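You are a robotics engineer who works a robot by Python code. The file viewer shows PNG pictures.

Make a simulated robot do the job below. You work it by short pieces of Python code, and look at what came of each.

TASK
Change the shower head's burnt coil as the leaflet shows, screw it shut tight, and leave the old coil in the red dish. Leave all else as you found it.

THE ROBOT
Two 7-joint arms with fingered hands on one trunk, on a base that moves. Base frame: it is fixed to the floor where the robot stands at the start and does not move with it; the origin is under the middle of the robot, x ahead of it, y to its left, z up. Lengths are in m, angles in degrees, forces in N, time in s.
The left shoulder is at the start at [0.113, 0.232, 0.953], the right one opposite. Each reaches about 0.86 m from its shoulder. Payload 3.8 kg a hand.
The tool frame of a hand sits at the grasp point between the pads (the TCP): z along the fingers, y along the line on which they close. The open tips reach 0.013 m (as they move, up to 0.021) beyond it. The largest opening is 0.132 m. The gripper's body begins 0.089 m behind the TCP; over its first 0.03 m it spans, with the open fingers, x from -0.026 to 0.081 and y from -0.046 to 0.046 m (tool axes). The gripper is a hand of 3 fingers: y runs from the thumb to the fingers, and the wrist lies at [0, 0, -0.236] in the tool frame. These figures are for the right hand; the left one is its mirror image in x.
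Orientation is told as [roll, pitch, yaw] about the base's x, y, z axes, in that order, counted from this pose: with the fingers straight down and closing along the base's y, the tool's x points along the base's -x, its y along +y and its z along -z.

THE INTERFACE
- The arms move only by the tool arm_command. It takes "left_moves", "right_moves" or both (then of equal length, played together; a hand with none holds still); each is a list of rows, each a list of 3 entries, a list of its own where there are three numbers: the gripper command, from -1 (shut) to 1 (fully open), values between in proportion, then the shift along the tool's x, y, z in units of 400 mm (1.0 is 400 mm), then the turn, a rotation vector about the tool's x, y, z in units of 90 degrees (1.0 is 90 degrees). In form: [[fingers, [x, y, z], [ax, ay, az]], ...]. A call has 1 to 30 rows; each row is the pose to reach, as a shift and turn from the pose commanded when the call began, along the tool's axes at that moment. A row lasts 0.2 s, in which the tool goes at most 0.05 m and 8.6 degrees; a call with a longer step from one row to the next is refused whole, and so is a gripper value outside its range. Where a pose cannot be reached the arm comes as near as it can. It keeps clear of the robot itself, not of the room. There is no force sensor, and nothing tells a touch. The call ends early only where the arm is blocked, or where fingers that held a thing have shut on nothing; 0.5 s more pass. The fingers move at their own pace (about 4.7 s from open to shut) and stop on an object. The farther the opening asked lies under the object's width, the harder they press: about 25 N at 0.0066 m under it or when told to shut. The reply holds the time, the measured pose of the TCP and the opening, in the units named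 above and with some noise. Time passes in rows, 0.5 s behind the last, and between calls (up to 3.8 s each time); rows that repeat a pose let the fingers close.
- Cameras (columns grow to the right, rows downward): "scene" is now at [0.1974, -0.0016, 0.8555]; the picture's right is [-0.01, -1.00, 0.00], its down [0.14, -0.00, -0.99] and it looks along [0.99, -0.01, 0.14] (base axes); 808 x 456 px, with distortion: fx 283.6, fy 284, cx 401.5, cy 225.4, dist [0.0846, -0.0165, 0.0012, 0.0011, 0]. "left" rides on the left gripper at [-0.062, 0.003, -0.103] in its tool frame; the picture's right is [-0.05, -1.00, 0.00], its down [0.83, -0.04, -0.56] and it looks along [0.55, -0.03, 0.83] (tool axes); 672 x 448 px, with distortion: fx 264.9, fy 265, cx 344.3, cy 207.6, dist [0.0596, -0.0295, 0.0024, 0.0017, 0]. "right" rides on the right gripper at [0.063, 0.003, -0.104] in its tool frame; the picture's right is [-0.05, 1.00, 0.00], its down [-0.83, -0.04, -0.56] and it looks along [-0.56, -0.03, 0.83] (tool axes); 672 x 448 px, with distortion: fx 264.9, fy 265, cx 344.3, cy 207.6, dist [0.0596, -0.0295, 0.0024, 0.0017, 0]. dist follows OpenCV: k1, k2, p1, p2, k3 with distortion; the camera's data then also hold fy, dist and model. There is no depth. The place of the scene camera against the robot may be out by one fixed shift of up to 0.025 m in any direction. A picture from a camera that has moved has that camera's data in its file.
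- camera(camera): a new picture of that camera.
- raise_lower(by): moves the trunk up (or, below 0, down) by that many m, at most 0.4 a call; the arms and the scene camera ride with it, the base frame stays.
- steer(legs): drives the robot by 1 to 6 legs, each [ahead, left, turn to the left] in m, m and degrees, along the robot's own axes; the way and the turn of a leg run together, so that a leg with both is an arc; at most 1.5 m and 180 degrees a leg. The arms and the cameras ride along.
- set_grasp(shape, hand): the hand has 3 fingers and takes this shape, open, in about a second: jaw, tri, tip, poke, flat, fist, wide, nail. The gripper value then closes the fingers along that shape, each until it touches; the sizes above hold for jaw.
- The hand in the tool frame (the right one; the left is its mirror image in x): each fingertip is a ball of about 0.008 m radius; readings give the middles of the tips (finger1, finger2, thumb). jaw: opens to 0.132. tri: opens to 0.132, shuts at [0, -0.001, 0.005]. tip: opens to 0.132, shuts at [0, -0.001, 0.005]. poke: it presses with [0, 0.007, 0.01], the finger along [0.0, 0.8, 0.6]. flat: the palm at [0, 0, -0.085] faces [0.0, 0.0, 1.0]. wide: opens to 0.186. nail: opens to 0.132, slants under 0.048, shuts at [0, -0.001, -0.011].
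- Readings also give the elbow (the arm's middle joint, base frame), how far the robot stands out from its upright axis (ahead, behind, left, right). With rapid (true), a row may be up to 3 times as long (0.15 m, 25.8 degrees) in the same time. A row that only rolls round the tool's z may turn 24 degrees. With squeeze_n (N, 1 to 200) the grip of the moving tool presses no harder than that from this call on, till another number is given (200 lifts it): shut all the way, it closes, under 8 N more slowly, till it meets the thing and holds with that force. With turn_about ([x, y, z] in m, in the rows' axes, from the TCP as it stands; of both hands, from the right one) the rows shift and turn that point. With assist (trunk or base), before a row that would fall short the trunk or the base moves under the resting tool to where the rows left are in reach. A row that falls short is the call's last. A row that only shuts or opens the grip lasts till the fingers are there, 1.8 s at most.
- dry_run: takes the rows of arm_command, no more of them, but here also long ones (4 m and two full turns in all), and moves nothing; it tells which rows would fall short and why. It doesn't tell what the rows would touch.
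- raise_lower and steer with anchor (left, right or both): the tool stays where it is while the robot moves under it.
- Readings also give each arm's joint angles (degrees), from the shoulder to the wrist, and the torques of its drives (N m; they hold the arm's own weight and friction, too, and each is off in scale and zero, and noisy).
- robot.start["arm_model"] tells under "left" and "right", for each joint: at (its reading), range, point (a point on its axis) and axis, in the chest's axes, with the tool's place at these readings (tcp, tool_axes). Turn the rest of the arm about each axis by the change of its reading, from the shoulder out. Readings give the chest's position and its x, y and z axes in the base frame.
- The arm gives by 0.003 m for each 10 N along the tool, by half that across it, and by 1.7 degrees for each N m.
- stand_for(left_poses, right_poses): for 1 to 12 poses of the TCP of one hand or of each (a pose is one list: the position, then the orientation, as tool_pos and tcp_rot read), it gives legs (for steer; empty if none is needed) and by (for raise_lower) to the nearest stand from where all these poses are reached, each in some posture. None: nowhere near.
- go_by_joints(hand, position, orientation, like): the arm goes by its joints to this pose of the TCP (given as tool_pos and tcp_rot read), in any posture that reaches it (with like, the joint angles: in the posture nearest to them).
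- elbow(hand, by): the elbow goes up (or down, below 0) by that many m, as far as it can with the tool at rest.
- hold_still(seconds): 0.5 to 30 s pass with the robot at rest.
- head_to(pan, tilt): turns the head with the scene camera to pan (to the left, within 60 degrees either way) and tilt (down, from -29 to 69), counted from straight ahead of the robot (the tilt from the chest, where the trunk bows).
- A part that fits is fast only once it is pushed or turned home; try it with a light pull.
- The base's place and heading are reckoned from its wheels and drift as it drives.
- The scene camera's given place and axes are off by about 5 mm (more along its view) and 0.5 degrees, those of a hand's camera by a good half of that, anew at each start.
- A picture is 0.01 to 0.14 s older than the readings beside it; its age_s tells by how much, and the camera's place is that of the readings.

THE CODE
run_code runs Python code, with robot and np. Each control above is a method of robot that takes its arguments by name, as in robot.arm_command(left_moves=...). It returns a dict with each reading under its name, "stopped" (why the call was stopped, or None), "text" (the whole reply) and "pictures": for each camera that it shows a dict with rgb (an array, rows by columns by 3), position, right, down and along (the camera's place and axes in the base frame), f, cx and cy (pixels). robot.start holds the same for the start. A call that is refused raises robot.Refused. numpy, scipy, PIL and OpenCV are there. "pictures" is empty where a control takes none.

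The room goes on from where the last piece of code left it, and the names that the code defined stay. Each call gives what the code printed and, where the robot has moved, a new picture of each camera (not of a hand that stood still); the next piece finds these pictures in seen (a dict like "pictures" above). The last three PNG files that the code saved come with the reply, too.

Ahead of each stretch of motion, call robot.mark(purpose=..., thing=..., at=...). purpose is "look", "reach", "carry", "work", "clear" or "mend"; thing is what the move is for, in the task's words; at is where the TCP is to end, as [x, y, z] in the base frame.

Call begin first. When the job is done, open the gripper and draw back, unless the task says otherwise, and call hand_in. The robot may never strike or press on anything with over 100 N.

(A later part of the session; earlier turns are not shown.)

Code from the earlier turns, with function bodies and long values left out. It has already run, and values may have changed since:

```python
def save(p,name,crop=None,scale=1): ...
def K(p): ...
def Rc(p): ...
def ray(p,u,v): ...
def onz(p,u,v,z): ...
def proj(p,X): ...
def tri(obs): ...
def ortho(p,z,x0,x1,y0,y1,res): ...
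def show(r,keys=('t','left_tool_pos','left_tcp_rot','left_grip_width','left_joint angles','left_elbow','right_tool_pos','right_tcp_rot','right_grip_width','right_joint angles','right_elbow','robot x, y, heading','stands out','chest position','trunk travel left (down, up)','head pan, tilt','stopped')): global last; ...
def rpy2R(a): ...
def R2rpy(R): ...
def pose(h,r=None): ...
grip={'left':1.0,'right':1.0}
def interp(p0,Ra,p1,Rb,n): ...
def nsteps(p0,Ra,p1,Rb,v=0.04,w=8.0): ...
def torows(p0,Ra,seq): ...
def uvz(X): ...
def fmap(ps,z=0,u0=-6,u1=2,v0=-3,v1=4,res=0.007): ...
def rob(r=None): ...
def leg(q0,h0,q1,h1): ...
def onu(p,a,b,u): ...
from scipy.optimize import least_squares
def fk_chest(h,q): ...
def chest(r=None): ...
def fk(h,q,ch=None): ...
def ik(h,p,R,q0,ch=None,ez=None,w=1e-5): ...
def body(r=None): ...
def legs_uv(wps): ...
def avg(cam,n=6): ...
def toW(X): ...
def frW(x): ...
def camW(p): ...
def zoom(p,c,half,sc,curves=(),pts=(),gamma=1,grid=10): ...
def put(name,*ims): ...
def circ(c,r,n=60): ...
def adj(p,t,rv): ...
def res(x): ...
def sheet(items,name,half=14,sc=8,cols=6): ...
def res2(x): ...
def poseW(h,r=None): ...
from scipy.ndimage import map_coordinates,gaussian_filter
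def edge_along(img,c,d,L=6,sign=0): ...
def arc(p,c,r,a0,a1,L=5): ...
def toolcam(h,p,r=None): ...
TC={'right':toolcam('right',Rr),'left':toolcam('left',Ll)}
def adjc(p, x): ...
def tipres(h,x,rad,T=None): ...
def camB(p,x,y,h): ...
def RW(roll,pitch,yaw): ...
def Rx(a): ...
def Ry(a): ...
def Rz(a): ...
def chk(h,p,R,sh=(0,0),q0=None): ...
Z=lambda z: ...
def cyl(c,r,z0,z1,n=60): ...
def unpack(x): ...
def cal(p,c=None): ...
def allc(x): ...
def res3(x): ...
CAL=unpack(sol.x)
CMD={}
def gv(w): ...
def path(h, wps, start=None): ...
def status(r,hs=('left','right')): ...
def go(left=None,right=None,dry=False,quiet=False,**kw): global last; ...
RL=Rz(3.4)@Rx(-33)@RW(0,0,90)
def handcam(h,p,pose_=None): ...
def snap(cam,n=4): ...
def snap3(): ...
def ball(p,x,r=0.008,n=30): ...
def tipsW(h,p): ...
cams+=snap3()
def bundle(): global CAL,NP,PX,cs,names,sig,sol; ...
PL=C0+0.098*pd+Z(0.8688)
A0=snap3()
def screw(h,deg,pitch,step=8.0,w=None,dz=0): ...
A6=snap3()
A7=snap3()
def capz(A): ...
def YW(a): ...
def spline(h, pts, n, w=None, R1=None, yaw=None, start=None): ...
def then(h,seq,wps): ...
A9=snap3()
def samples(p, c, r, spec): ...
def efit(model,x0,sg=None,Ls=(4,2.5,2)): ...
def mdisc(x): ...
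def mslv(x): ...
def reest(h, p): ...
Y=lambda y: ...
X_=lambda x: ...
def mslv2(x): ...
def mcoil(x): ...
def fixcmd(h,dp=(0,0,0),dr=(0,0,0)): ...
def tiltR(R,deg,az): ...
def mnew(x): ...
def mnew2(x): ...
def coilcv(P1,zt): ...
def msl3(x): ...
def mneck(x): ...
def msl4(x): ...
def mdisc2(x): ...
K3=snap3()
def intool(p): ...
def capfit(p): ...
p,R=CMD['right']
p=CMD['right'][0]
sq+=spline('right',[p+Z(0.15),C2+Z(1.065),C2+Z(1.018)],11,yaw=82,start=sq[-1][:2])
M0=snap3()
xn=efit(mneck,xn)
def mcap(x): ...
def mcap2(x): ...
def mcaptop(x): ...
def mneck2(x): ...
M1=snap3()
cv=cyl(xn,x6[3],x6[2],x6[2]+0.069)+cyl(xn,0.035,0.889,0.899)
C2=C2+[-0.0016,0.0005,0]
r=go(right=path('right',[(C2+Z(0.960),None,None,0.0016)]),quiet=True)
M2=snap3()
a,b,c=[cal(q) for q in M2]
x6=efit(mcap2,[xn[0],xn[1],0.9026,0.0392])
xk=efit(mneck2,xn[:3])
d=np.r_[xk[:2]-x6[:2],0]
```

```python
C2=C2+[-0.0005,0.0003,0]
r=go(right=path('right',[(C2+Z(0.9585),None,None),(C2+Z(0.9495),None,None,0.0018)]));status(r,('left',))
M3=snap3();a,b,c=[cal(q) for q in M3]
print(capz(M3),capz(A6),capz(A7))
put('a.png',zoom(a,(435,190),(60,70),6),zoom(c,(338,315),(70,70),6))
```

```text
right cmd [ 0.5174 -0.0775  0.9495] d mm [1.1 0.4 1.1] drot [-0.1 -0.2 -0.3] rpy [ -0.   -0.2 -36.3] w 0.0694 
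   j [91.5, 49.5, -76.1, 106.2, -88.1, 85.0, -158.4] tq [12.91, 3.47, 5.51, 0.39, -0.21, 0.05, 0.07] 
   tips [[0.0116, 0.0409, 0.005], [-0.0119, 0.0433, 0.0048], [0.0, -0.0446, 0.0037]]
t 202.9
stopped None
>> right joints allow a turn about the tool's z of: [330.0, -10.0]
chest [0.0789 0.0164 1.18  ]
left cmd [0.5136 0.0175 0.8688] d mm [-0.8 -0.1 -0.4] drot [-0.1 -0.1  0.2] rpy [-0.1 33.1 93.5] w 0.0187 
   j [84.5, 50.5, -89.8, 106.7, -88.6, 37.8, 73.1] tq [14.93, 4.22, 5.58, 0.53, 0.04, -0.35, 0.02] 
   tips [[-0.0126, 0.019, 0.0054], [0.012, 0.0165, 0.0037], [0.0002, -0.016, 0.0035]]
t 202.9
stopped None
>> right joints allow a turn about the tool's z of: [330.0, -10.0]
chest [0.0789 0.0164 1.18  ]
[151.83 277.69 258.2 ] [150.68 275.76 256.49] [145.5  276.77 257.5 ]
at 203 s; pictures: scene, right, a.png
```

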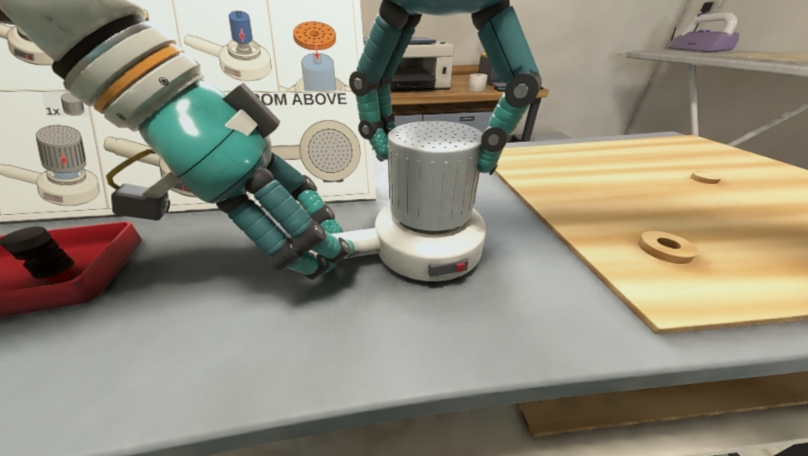

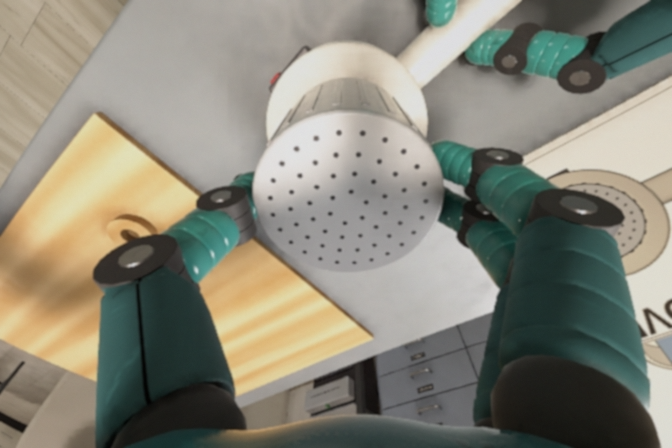

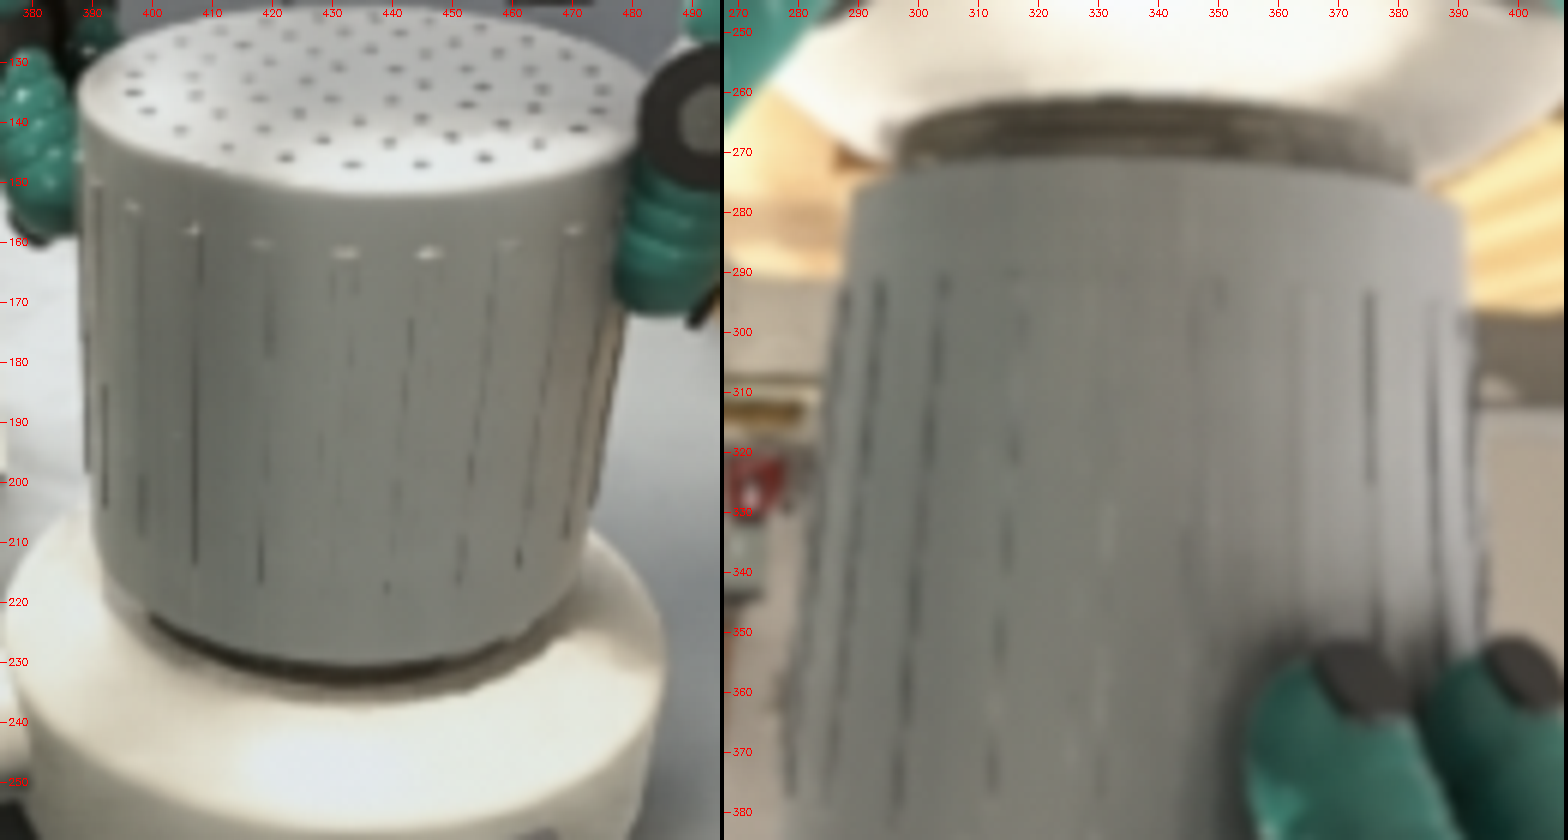

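```python
PIV=np.array([0.5184,-0.0791,0])
def screw2(deg,dz,step=14.4,w=None):
    p,R=CMD['right'];n=int(np.ceil(abs(deg)/step-1e-6));g=grip['right'] if w is None else gv(w);off=np.array([0,-0.0009,0]);out=[]
    e=p-(PIV+Z(p[2])-R@off)
    for i in range(1,n+1):
        Ri=Rz(deg*i/n)@R;out.append((PIV+Z(p[2]+dz*i/n)-Ri@off+e*max(0,1-i/6),Ri,g))
    return out
robot.mark(purpose="work",thing="shower head's cap (screw shut)",at=list(frW(PIV+Z(0.943))))
r=go(right=screw2(-320,-0.0027));status(r,('left',))
M4=snap3();a,b,c=[cal(q) for q in M4]
print(capz(M4))
put('a.png',zoom(a,(435,190),(60,70),6),zoom(c,(338,315),(70,70),6))
```

```text
right cmd [ 0.5183 -0.0782  0.9468] d mm [-0.6 -0.8  1.3] drot [ 0.1 -0.1 -0.1] rpy [ 0.1 -0.1  3.9] w 0.0692 
   j [94.4, 50.1, -80.5, 106.1, -86.3, 81.6, 161.2] tq [12.8, 3.3, 5.79, -0.22, -0.25, -0.49, 0.22] 
   tips [[0.0116, 0.0409, 0.005], [-0.0124, 0.0425, 0.0052], [0.0, -0.0446, 0.0037]]
t 208.0
stopped None
>> right joints allow a turn about the tool's z of: [10.0, -330.0]
chest [0.0784 0.0163 1.18  ]
left cmd [0.5136 0.0175 0.8688] d mm [-1.   0.2 -0.5] drot [-0.1 -0.1  0.3] rpy [-0.1 33.1 93.6] w 0.0187 
   j [84.5, 50.5, -89.8, 106.7, -88.6, 37.8, 73.1] tq [15.46, 4.43, 6.26, 2.02, 0.17, -0.59, 0.14] 
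   tips [[-0.0126, 0.019, 0.0054], [0.012, 0.0165, 0.0037], [0.0002, -0.016, 0.0035]]
t 208.0
stopped None
>> right joints allow a turn about the tool's z of: [10.0, -330.0]
chest [0.0784 0.0163 1.18  ]
[154.97 277.56 257.97]
at 208 s; pictures: scene, right, a.png
```

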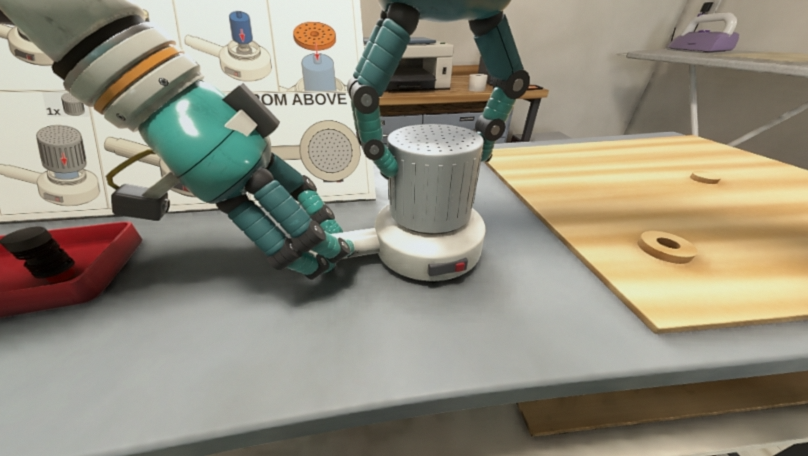

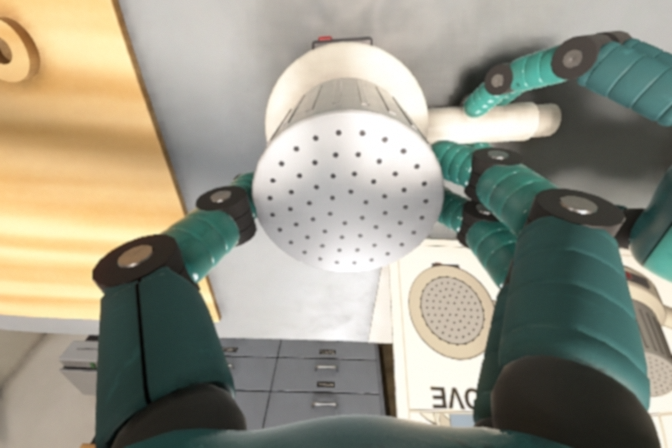

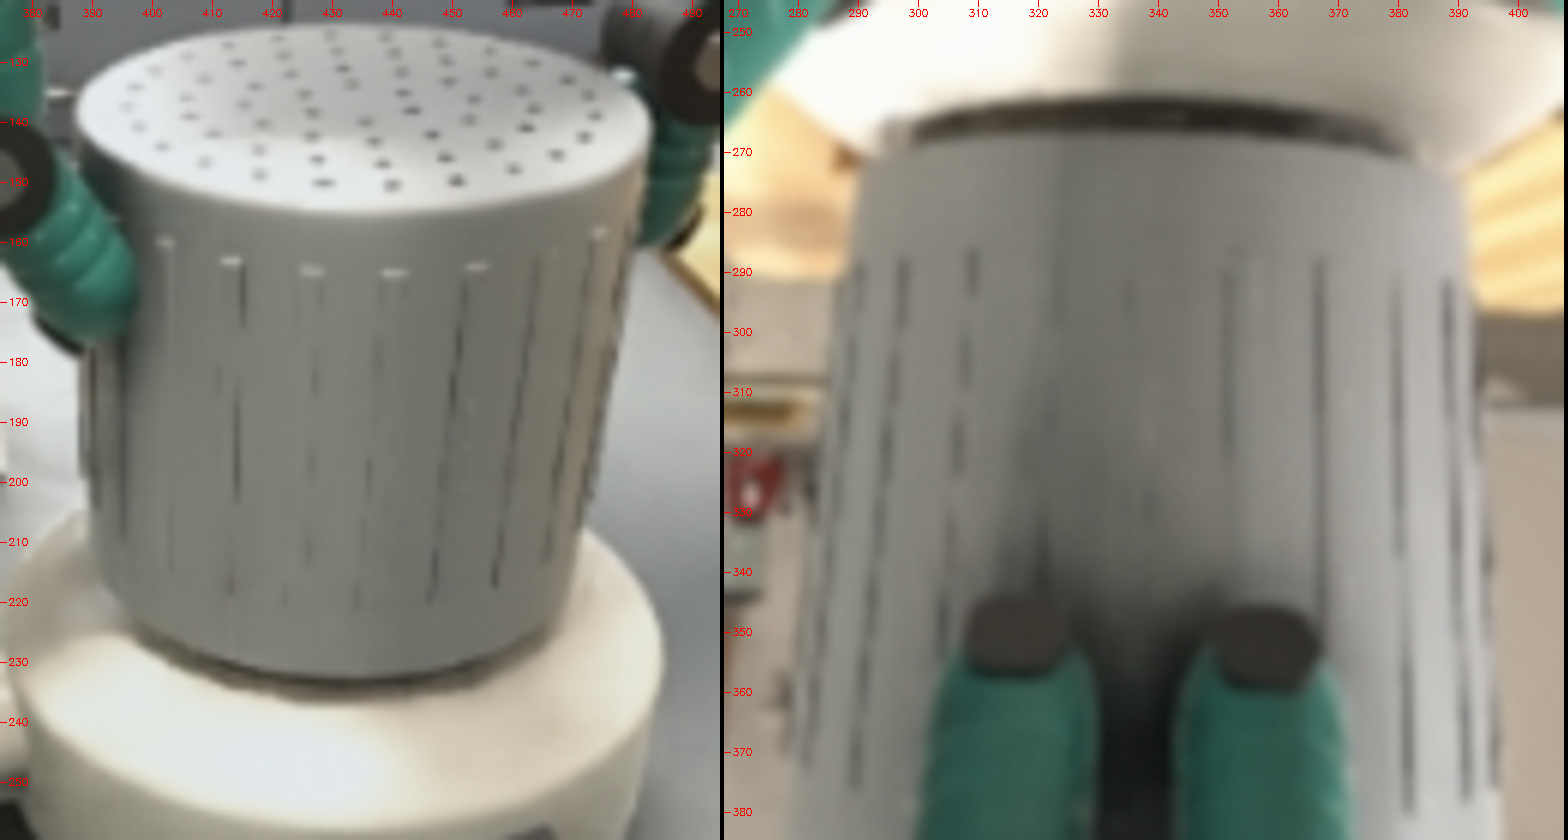

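```python
r=go(right=path('right',[(None,None,0.094)]),quiet=True)
r=go(right=screw('right',320,0,23),quiet=True)
r=go(right=path('right',[(None,None,0)]),quiet=True);print(r['right_grip_width'])
r=go(right=screw2(-320,-0.003));status(r,('left',))
M5=snap3();a,b,c=[cal(q) for q in M5]
print(capz(M5))
put('a.png',zoom(a,(435,190),(60,70),6),zoom(c,(338,315),(70,70),6))
```

```text
0.069
right cmd [ 0.5183 -0.0782  0.9438] d mm [-0.4 -0.7 -1.3] drot [ 0.1  0.  -0.1] rpy [0.1 0.  3.9] w 0.0689 
   j [93.7, 49.9, -80.4, 106.1, -86.8, 81.5, 161.3] tq [14.91, 4.45, 7.0, 0.2, -0.14, -0.18, 0.17] 
   tips [[0.0114, 0.0406, 0.0049], [-0.012, 0.0435, 0.0044], [0.0001, -0.0454, 0.0042]]
t 219.3
stopped None
>> right joints allow a turn about the tool's z of: [10.0, -330.0]
chest [0.0792 0.0164 1.1799]
left cmd [0.5136 0.0175 0.8688] d mm [-0.5  0.4 -0.4] drot [ 0.  -0.1  0.2] rpy [-0.1 33.  93.5] w 0.0192 
   j [84.6, 50.6, -89.8, 106.8, -88.7, 37.8, 73.2] tq [15.96, 3.01, 6.39, 2.15, 0.27, -0.59, 0.04] 
   tips [[-0.0126, 0.019, 0.0054], [0.012, 0.0165, 0.0037], [0.0002, -0.016, 0.0035]]
t 219.3
stopped None
>> right joints allow a turn about the tool's z of: [10.0, -330.0]
chest [0.0792 0.0164 1.1799]
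[158.12 276.8  257.3 ]
at 219 s; pictures: scene, right, a.png
```

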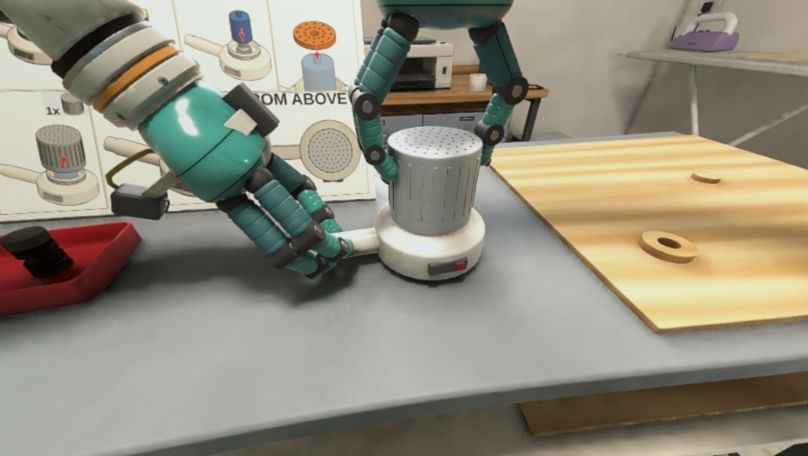

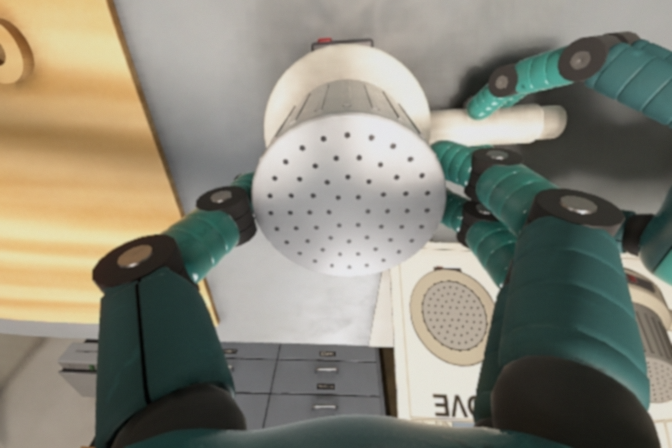

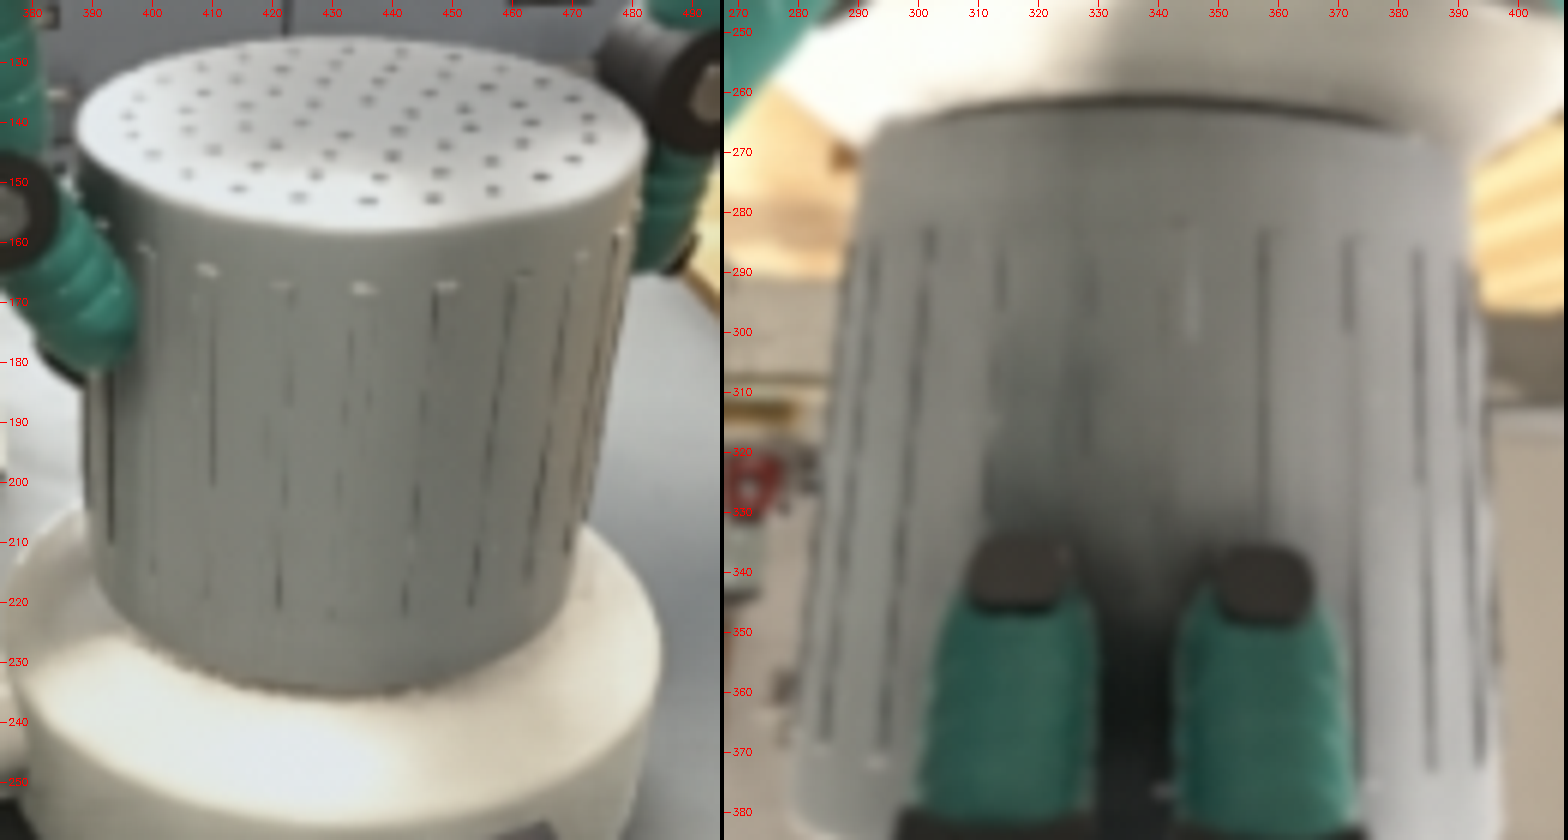

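```python
r=go(right=path('right',[(None,None,0.094)]),quiet=True)
r=go(right=screw('right',320,0,23),quiet=True)
r=go(right=path('right',[(None,None,0)]),quiet=True);print(r['right_grip_width'])
N0=snap3()
tot=0
for st in (200,24,24,16,16):
    r=go(right=screw2(-st,-0.003*st/360,14.4 if st>50 else 6),quiet=True);tot+=st
    tq=r['right_joint torques'][6];lag=(R2rpy(poseW('right')[1])[2]-R2rpy(CMD['right'][1])[2])
    print(tot,tq,round(lag,2),r['left_joint torques'],r['left_grip_width'])
    if abs(tq-0.12)>0.22: break
status(r)
N1=snap3();a,b,c=[cal(q) for q in N1]
print(capz(N1),capz(A0))
put('a.png',zoom(a,(435,200),(60,85),5),zoom(c,(338,255),(70,145),3))
put('b.png',zoom(N0[1],(350,190),(105,90),3),zoom(N1[1],(350,190),(105,90),3))
```

```text
0.0698
200 0.15 -0.3 [14.69, 4.59, 6.01, 1.21, -0.02, -0.67, 0.15] 0.0192
224 0.19 -0.2 [15.71, 3.03, 6.52, 1.37, 0.01, -0.94, 0.21] 0.0192
248 0.34 0.4 [15.28, 2.87, 7.35, 1.59, 0.37, -0.97, 0.23] 0.0192
left cmd [0.5136 0.0175 0.8688] d mm [-0.   0.3 -1. ] drot [ 0.1 -0.1  0.1] rpy [-0.1 32.9 93.4] w 0.0192 
   j [84.7, 50.7, -89.7, 106.9, -88.5, 37.9, 72.9] tq [15.28, 2.87, 7.35, 1.59, 0.37, -0.97, 0.23] 
   tips [[-0.0126, 0.019, 0.0054], [0.012, 0.0165, 0.0037], [0.0002, -0.016, 0.0035]]
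right cmd [ 0.5175 -0.0789  0.9417] d mm [-0.  -0.3 -1.1] drot [-0.1  0.1  0.4] rpy [ 0.1  0.1 76.4] w 0.0694 
   j [92.9, 49.8, -79.3, 106.3, -87.4, 82.5, 89.0] tq [15.67, 2.89, 7.22, 0.39, -0.2, -0.74, 0.34] 
   tips [[0.0124, 0.0423, 0.005], [-0.0122, 0.0427, 0.0053], [0.0001, -0.0452, 0.0037]]
t 231.1
stopped None
>> right joints allow a turn about the tool's z of: [80.0, -260.0]
chest [0.0792 0.0183 1.1796]
[160.73 278.45 258.39] [160.16 276.48 257.11]
at 231 s; pictures: scene, right, a.png, b.png
```

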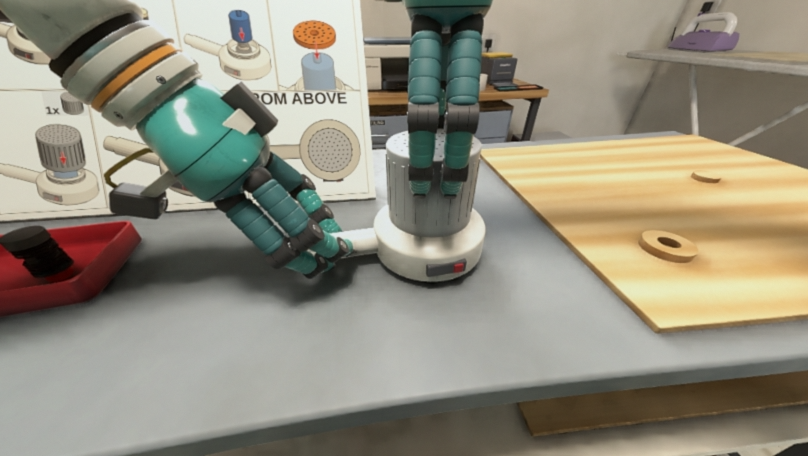

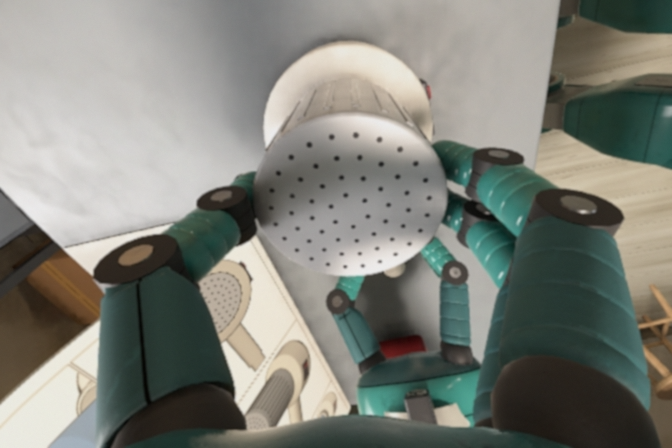

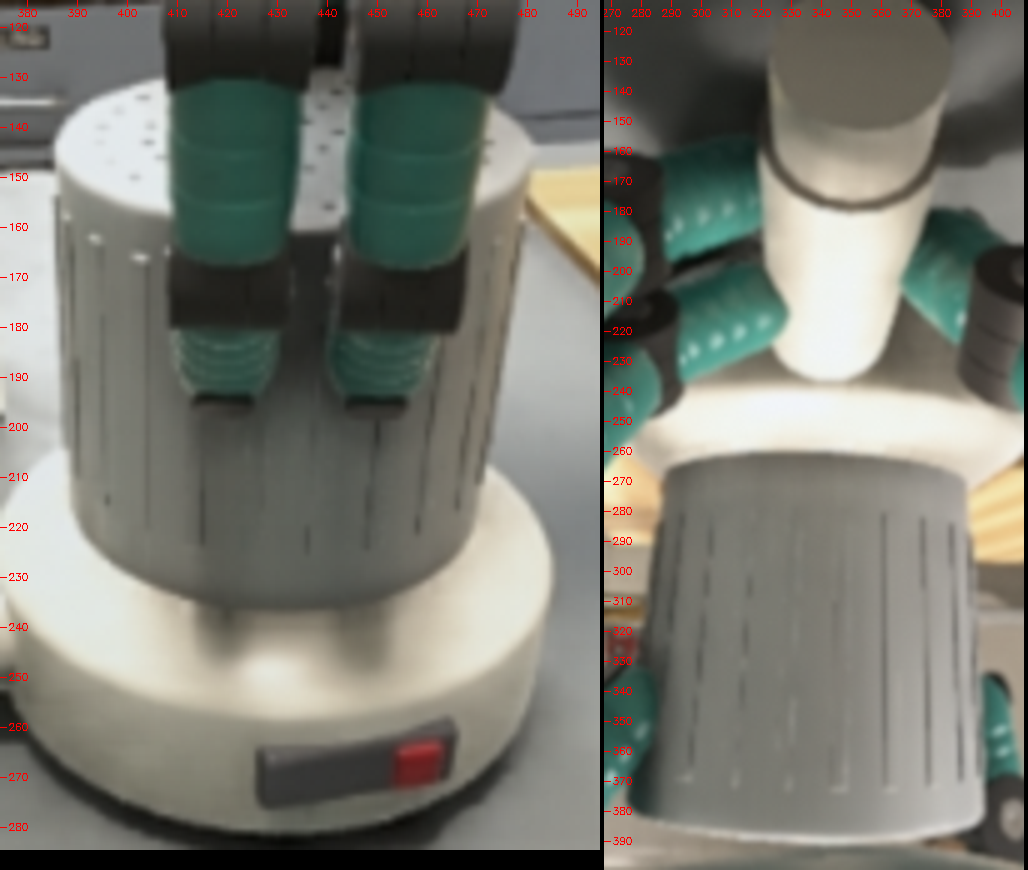

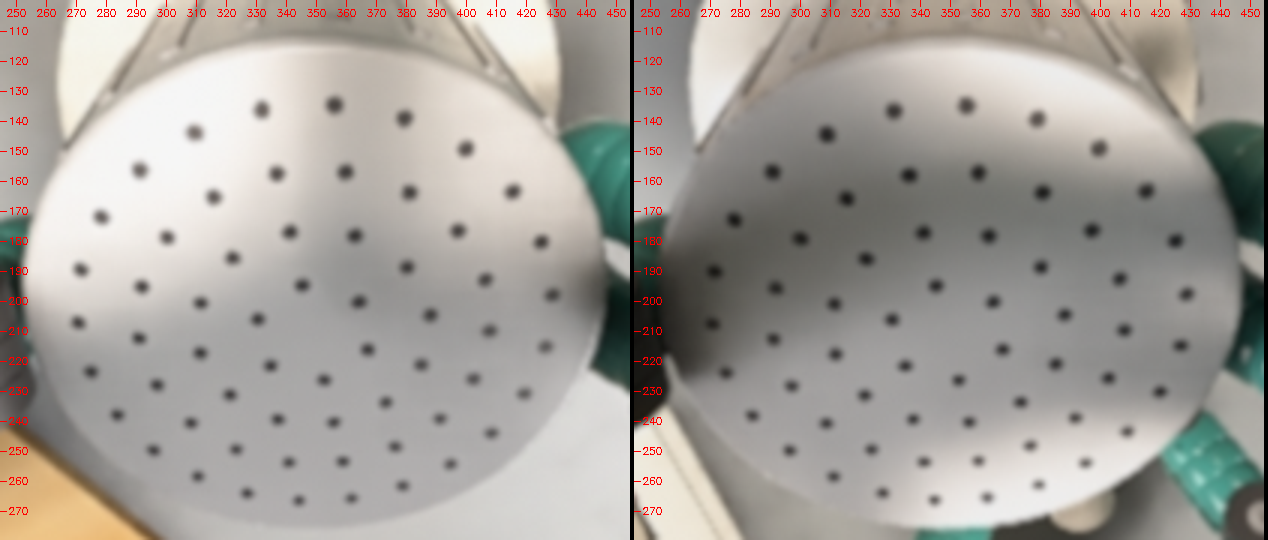

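```python
def holeang(p):
    q=intool(p);g=gaussian_filter(p['rgb'].mean(2),1.0);dk=gaussian_filter(g,4)-g
    from scipy.ndimage import maximum_filter
    ys,xs_=np.where((dk==maximum_filter(dk,7))&(dk>12));P_=[]
    for y,x in zip(ys,xs_):
        if ((x-350)/84)**2+((y-200)/71)**2<1:
            w=np.clip(dk[y-2:y+3,x-2:x+3],0,None);yy,xx=np.mgrid[y-2:y+3,x-2:x+3]
            P_.append(onz(q,(w*xx).sum()/w.sum(),(w*yy).sum()/w.sum(),0.014)[:2])
    P_=np.array(P_);c=P_.mean(0)
    for i in range(3):
        rr=np.linalg.norm(P_-c,axis=1);o=P_[(rr>0.028)&(rr<0.035)]
        c=least_squares(lambda z:np.linalg.norm(o-z[:2],axis=1)-z[2],[*c,0.031]).x[:2]
    an=np.arctan2(*(o-c).T[::-1]);return np.degrees(np.angle(np.exp(24j*an).mean()))/24,len(o)
print(holeang(N0[1]),holeang(N1[1]))
h0=holeang(N1[1])[0]
for i in range(8):
    r=go(right=screw2(-6,-0.00005,3),quiet=True);tot+=6
    tq=r['right_joint torques'][6];lag=(R2rpy(poseW('right')[1])[2]-R2rpy(CMD['right'][1])[2])
    ha=holeang(avg('right',2));sl_=(ha[0]-h0+7.5)%15-7.5
    print(tot,tq,round(lag,2),round(sl_,2),ha[1],r['left_joint torques'],r['left_grip_width'])
    if tq-0.12>0.85 or abs(sl_)>3 or r['left_grip_width']>0.023: break
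status(r)
N2=snap3();a,b,c=[cal(q) for q in N2]
print(capz(N2),capz(A0))
put('a.png',zoom(a,(435,200),(60,85),5),zoom(c,(338,255),(70,145),3))
put('b.png',zoom(N1[1],(350,190),(105,90),3),zoom(N2[1],(350,190),(105,90),3))
```

```text
(np.float64(-6.3191802650969855), 24) (np.float64(-5.8944437862020544), 24)
254 0.49 0.6 0.23 24 [15.96, 3.06, 6.58, 2.41, 0.46, -0.87, 0.16] 0.0192
260 0.55 0.5 0.29 24 [15.64, 2.7, 6.49, 2.24, 0.48, -0.97, 0.27] 0.0192
266 0.67 0.8 0.58 24 [14.7, 1.58, 6.47, 2.6, 0.83, -0.86, 0.14] 0.0193
272 1.09 1.9 1.34 24 [13.62, 0.8, 6.19, 4.96, 1.38, -0.62, 0.39] 0.0191
left cmd [0.5136 0.0175 0.8688] d mm [ 2.9  2.8 -1.8] drot [ 0.  -0.5 -0.1] rpy [-0.6 33.  93. ] w 0.0191 
   j [84.7, 50.7, -89.6, 106.4, -88.4, 37.9, 72.3] tq [13.62, 0.8, 6.19, 4.96, 1.38, -0.62, 0.39] 
   tips [[-0.012, 0.0164, 0.004], [0.0112, 0.0157, 0.0041], [-0.0001, -0.0174, 0.0051]]
right cmd [ 0.5177 -0.0785  0.9415] d mm [-3.1  1.6  1.1] drot [0.2 0.6 1.9] rpy [ 0.6  0.2 53.9] w 0.0692 
   j [92.8, 49.8, -79.1, 106.3, -86.9, 82.5, 111.4] tq [14.39, 5.47, 6.65, -2.16, -1.33, -0.77, 1.09] 
   tips [[0.0124, 0.0423, 0.005], [-0.0122, 0.0427, 0.0053], [0.0001, -0.0452, 0.0037]]
t 234.1
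stopped None
>> right joints allow a turn about the tool's z of: [60.0, -280.0]
chest [0.079  0.0184 1.1797]
[160.93 280.08 259.  ] [160.16 276.48 257.11]
at 234 s; pictures: scene, right, a.png, b.png
```

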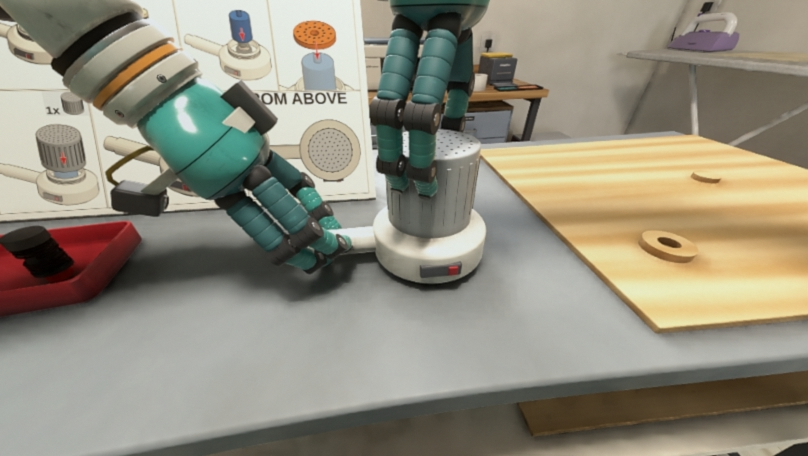

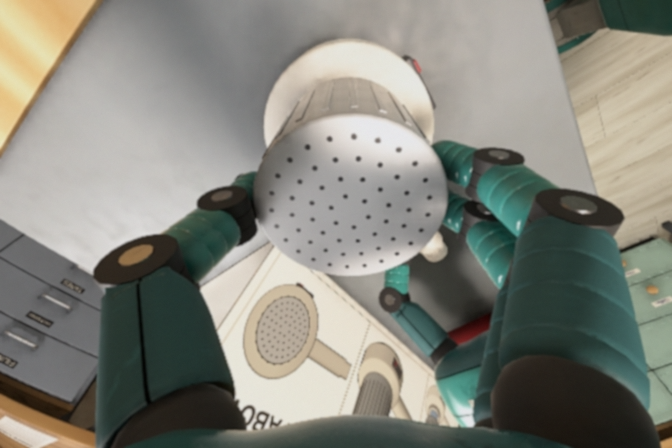

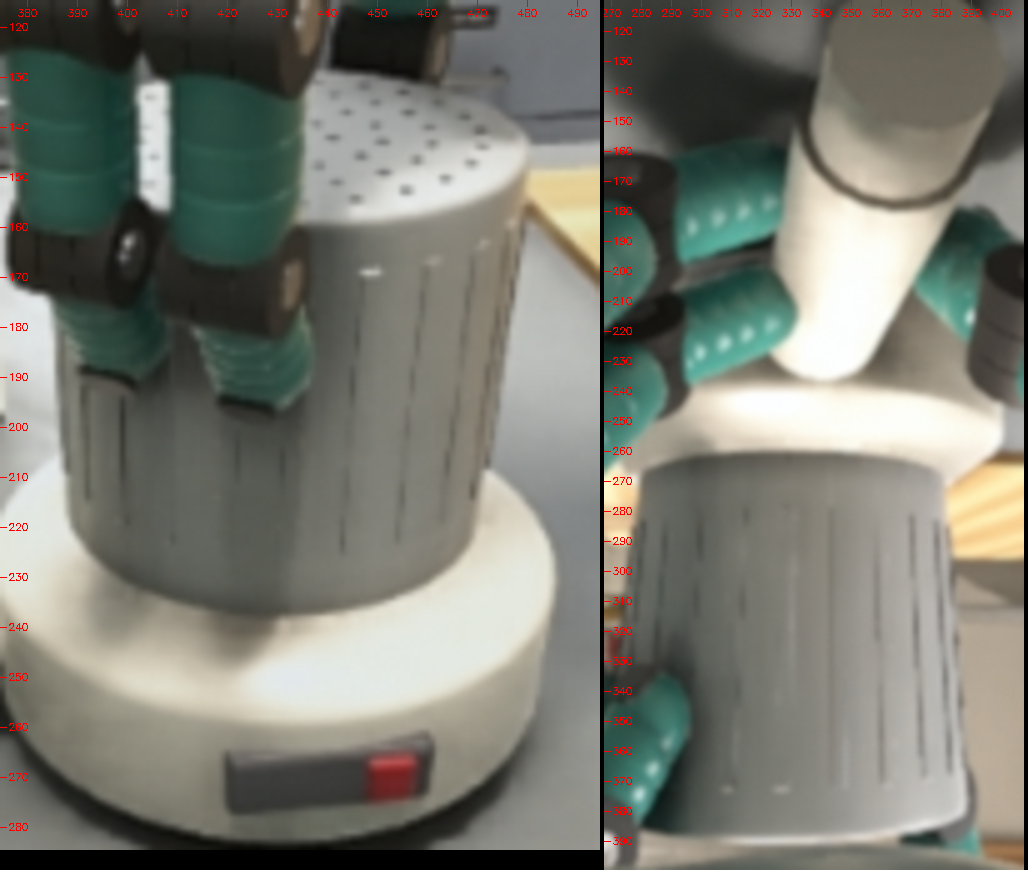

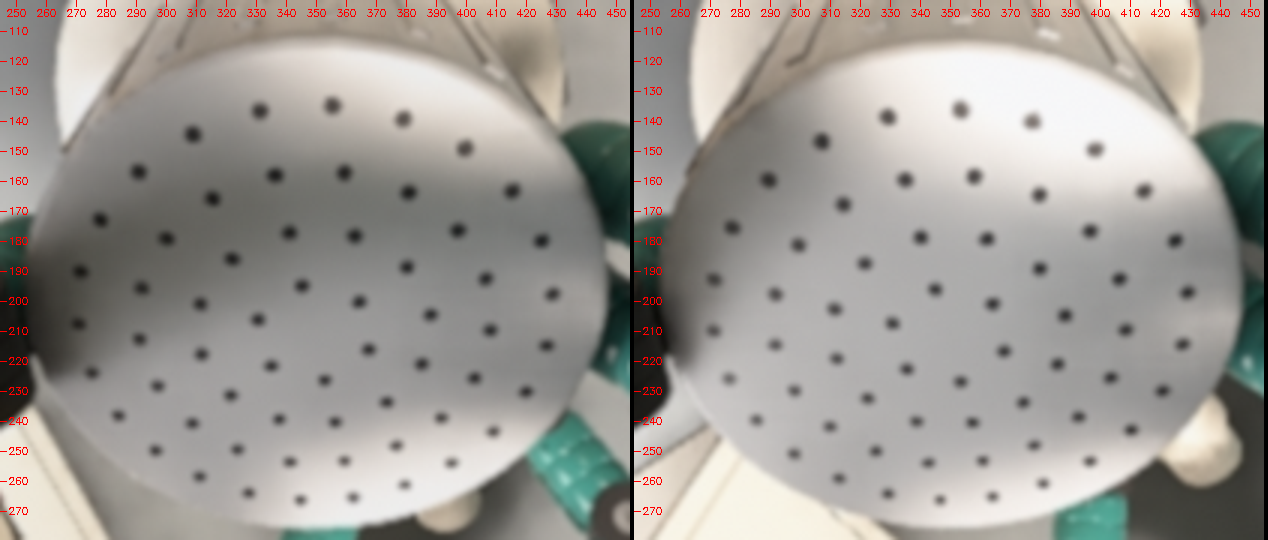

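```python
def redang(p):
    q=intool(p);im=p['rgb'].astype(float);w=np.clip(im[...,0]-im[...,1]-25,0,None);m=np.zeros_like(w);m[20:130,380:450]=1;w*=m
    yy,xx=np.mgrid[:w.shape[0],:w.shape[1]];u,v=(w*xx).sum()/w.sum(),(w*yy).sum()/w.sum()
    X=onz(q,u,v,-0.073);return np.degrees(np.arctan2(X[1],X[0]))
r=go(right=screw2(-3,0,1.5),quiet=True);print(r['right_joint torques'][6],r['left_grip_width'])
N3=snap3()
for N in(N1,N2,N3): print(redang(N[1]),holeang(N[1]),redang(N[1])-holeang(N[1])[0])
```

```text
1.26 0.0197
116.80415208028244 (np.float64(-5.8944437862020544), 24) 122.6985958664845
133.26121689075205 (np.float64(-4.557097381577152), 24) 137.81831427232922
134.78114585234312 (np.float64(-3.109211148048297), 24) 137.89035700039142
at 235 s; pictures: scene
```

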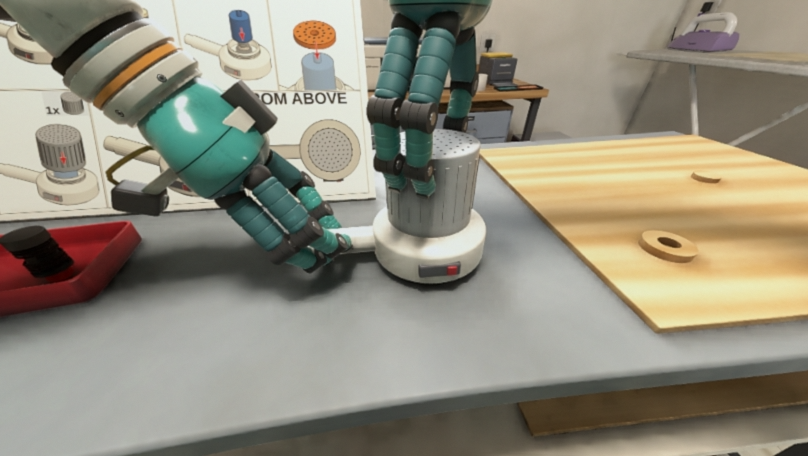

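```python
robot.mark(purpose="clear",thing="shower head",at=list(frW([0.47,-0.2,1.08])))
sq=screw('right',5,0,2.5)
r=go(right=then('right',sq,[(None,None,0.104)]),quiet=True);print(r['right_grip_width'])
r=go(left=path('left',[(None,None,0.055)]),quiet=True);print(r['left_grip_width'])
p,R=CMD['right']
sr=path('right',[(p+Z(0.045),None,None,0.015)])
sr+=spline('right',[p+Z(0.13),[0.47,-0.2,1.08]],8,w=0.132,yaw=-30,start=sr[-1][:2])
sl=path('left',[(PL-0.045*RL[:,2],None,None,0.015)])
sl+=spline('left',[PL-0.17*RL[:,2],[0.47,0.17,1.05]],8,w=0.132,start=sl[-1][:2])
go(sl,sr,dry=True)
r=go(sl,sr)
Q=snap3();print(capz(Q),capz([cams[6]]))
put('a.png',zoom(cams[3],(390,205),(115,85),4),zoom(Q[0],(390,205),(115,85),4))
```

```text
0.1042
0.0543
11 ['every row is in reach', 'left fingertips at the last pose, as now bent (base frame): [[-4.424, -0.788, 1.039], [-4.406, -0.78, 1.052], [-4.446, -0.718, 1.047]]', 'right fingertips at the last pose, as now bent (base frame): [[-4.122, -0.671, 1.074], [-4.138, -0.654, 1.075], [-4.044, -0.578, 1.076]]']
left cmd [0.47 0.17 1.05] d mm [-4.3 -0.4 -0.9] drot [-0.   0.   0.1] rpy [ 0.  33.  93.5] w 0.1305 
   j [92.2, 87.6, -75.9, 124.5, -58.5, 56.0, 53.8] tq [11.15, 3.44, 5.63, -0.73, 0.18, -0.3, 0.13] 
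   tips [[-0.0121, 0.074, 0.0057], [0.0125, 0.0746, 0.0045], [-0.0001, -0.0749, 0.004]]
right cmd [ 0.47 -0.2   1.08] d mm [-2.7  1.   0.2] drot [ 0.4 -0.4  0.4] rpy [ 0.2 -0.5 24.4] w 0.132 
   j [100.9, 77.1, -70.7, 119.3, -70.3, 92.5, 130.9] tq [11.62, 2.11, 5.76, -1.58, 0.09, 0.29, 0.12] 
   tips [[0.0116, 0.0742, 0.0059], [-0.0125, 0.0739, 0.0047], [-0.0006, -0.0743, 0.0041]]
t 241.0
stopped None
>> left joints allow a turn about the tool's z of: [230.0, -120.0]
>> right joints allow a turn about the tool's z of: [40.0, -310.0]
chest [0.0793 0.0181 1.1794]
[160.86 278.23 258.67] [161.01 277.51 257.99]
at 241 s; pictures: scene, right, left, a.png
```

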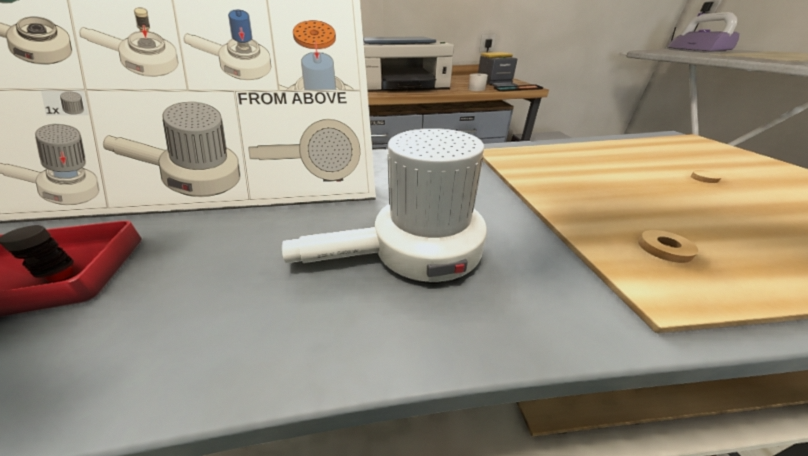

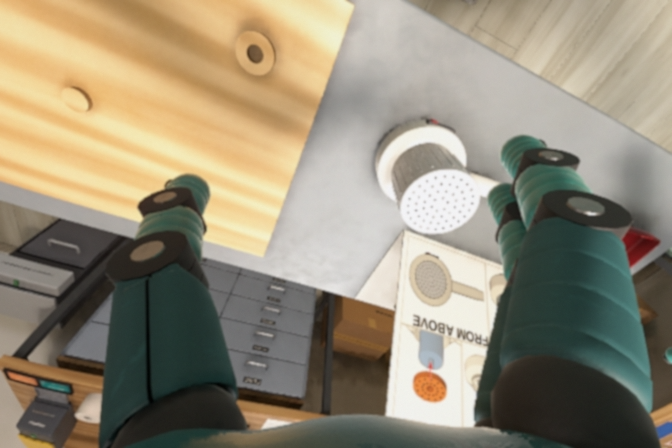

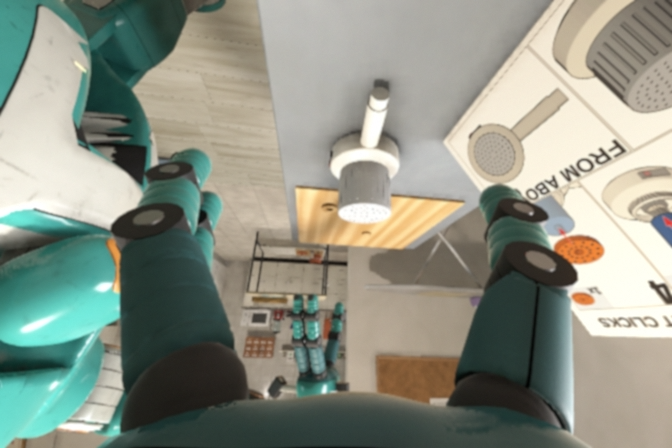

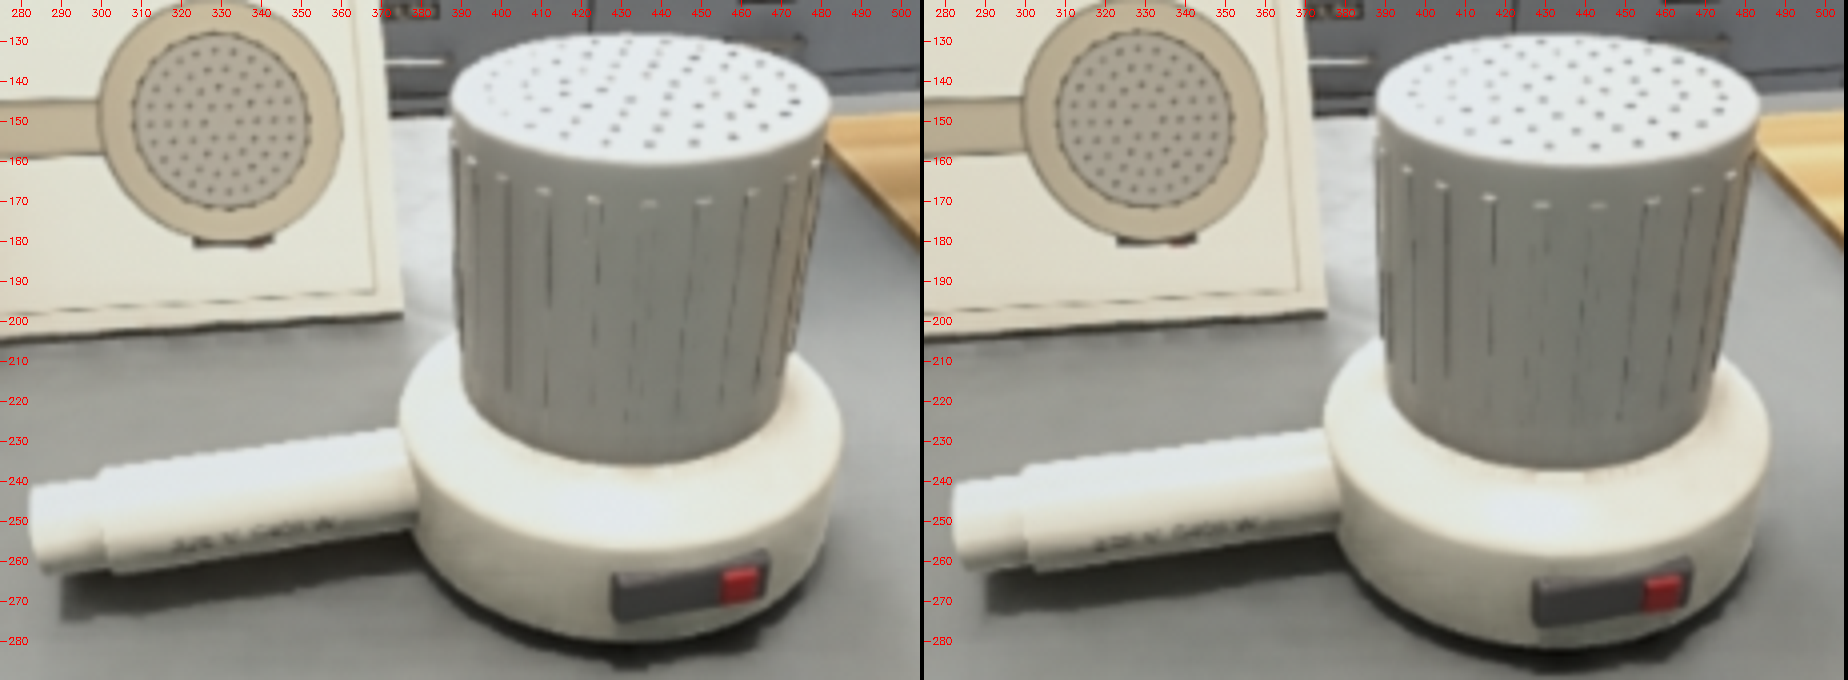

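Request:
hand_in()

```text
Handed in.
```

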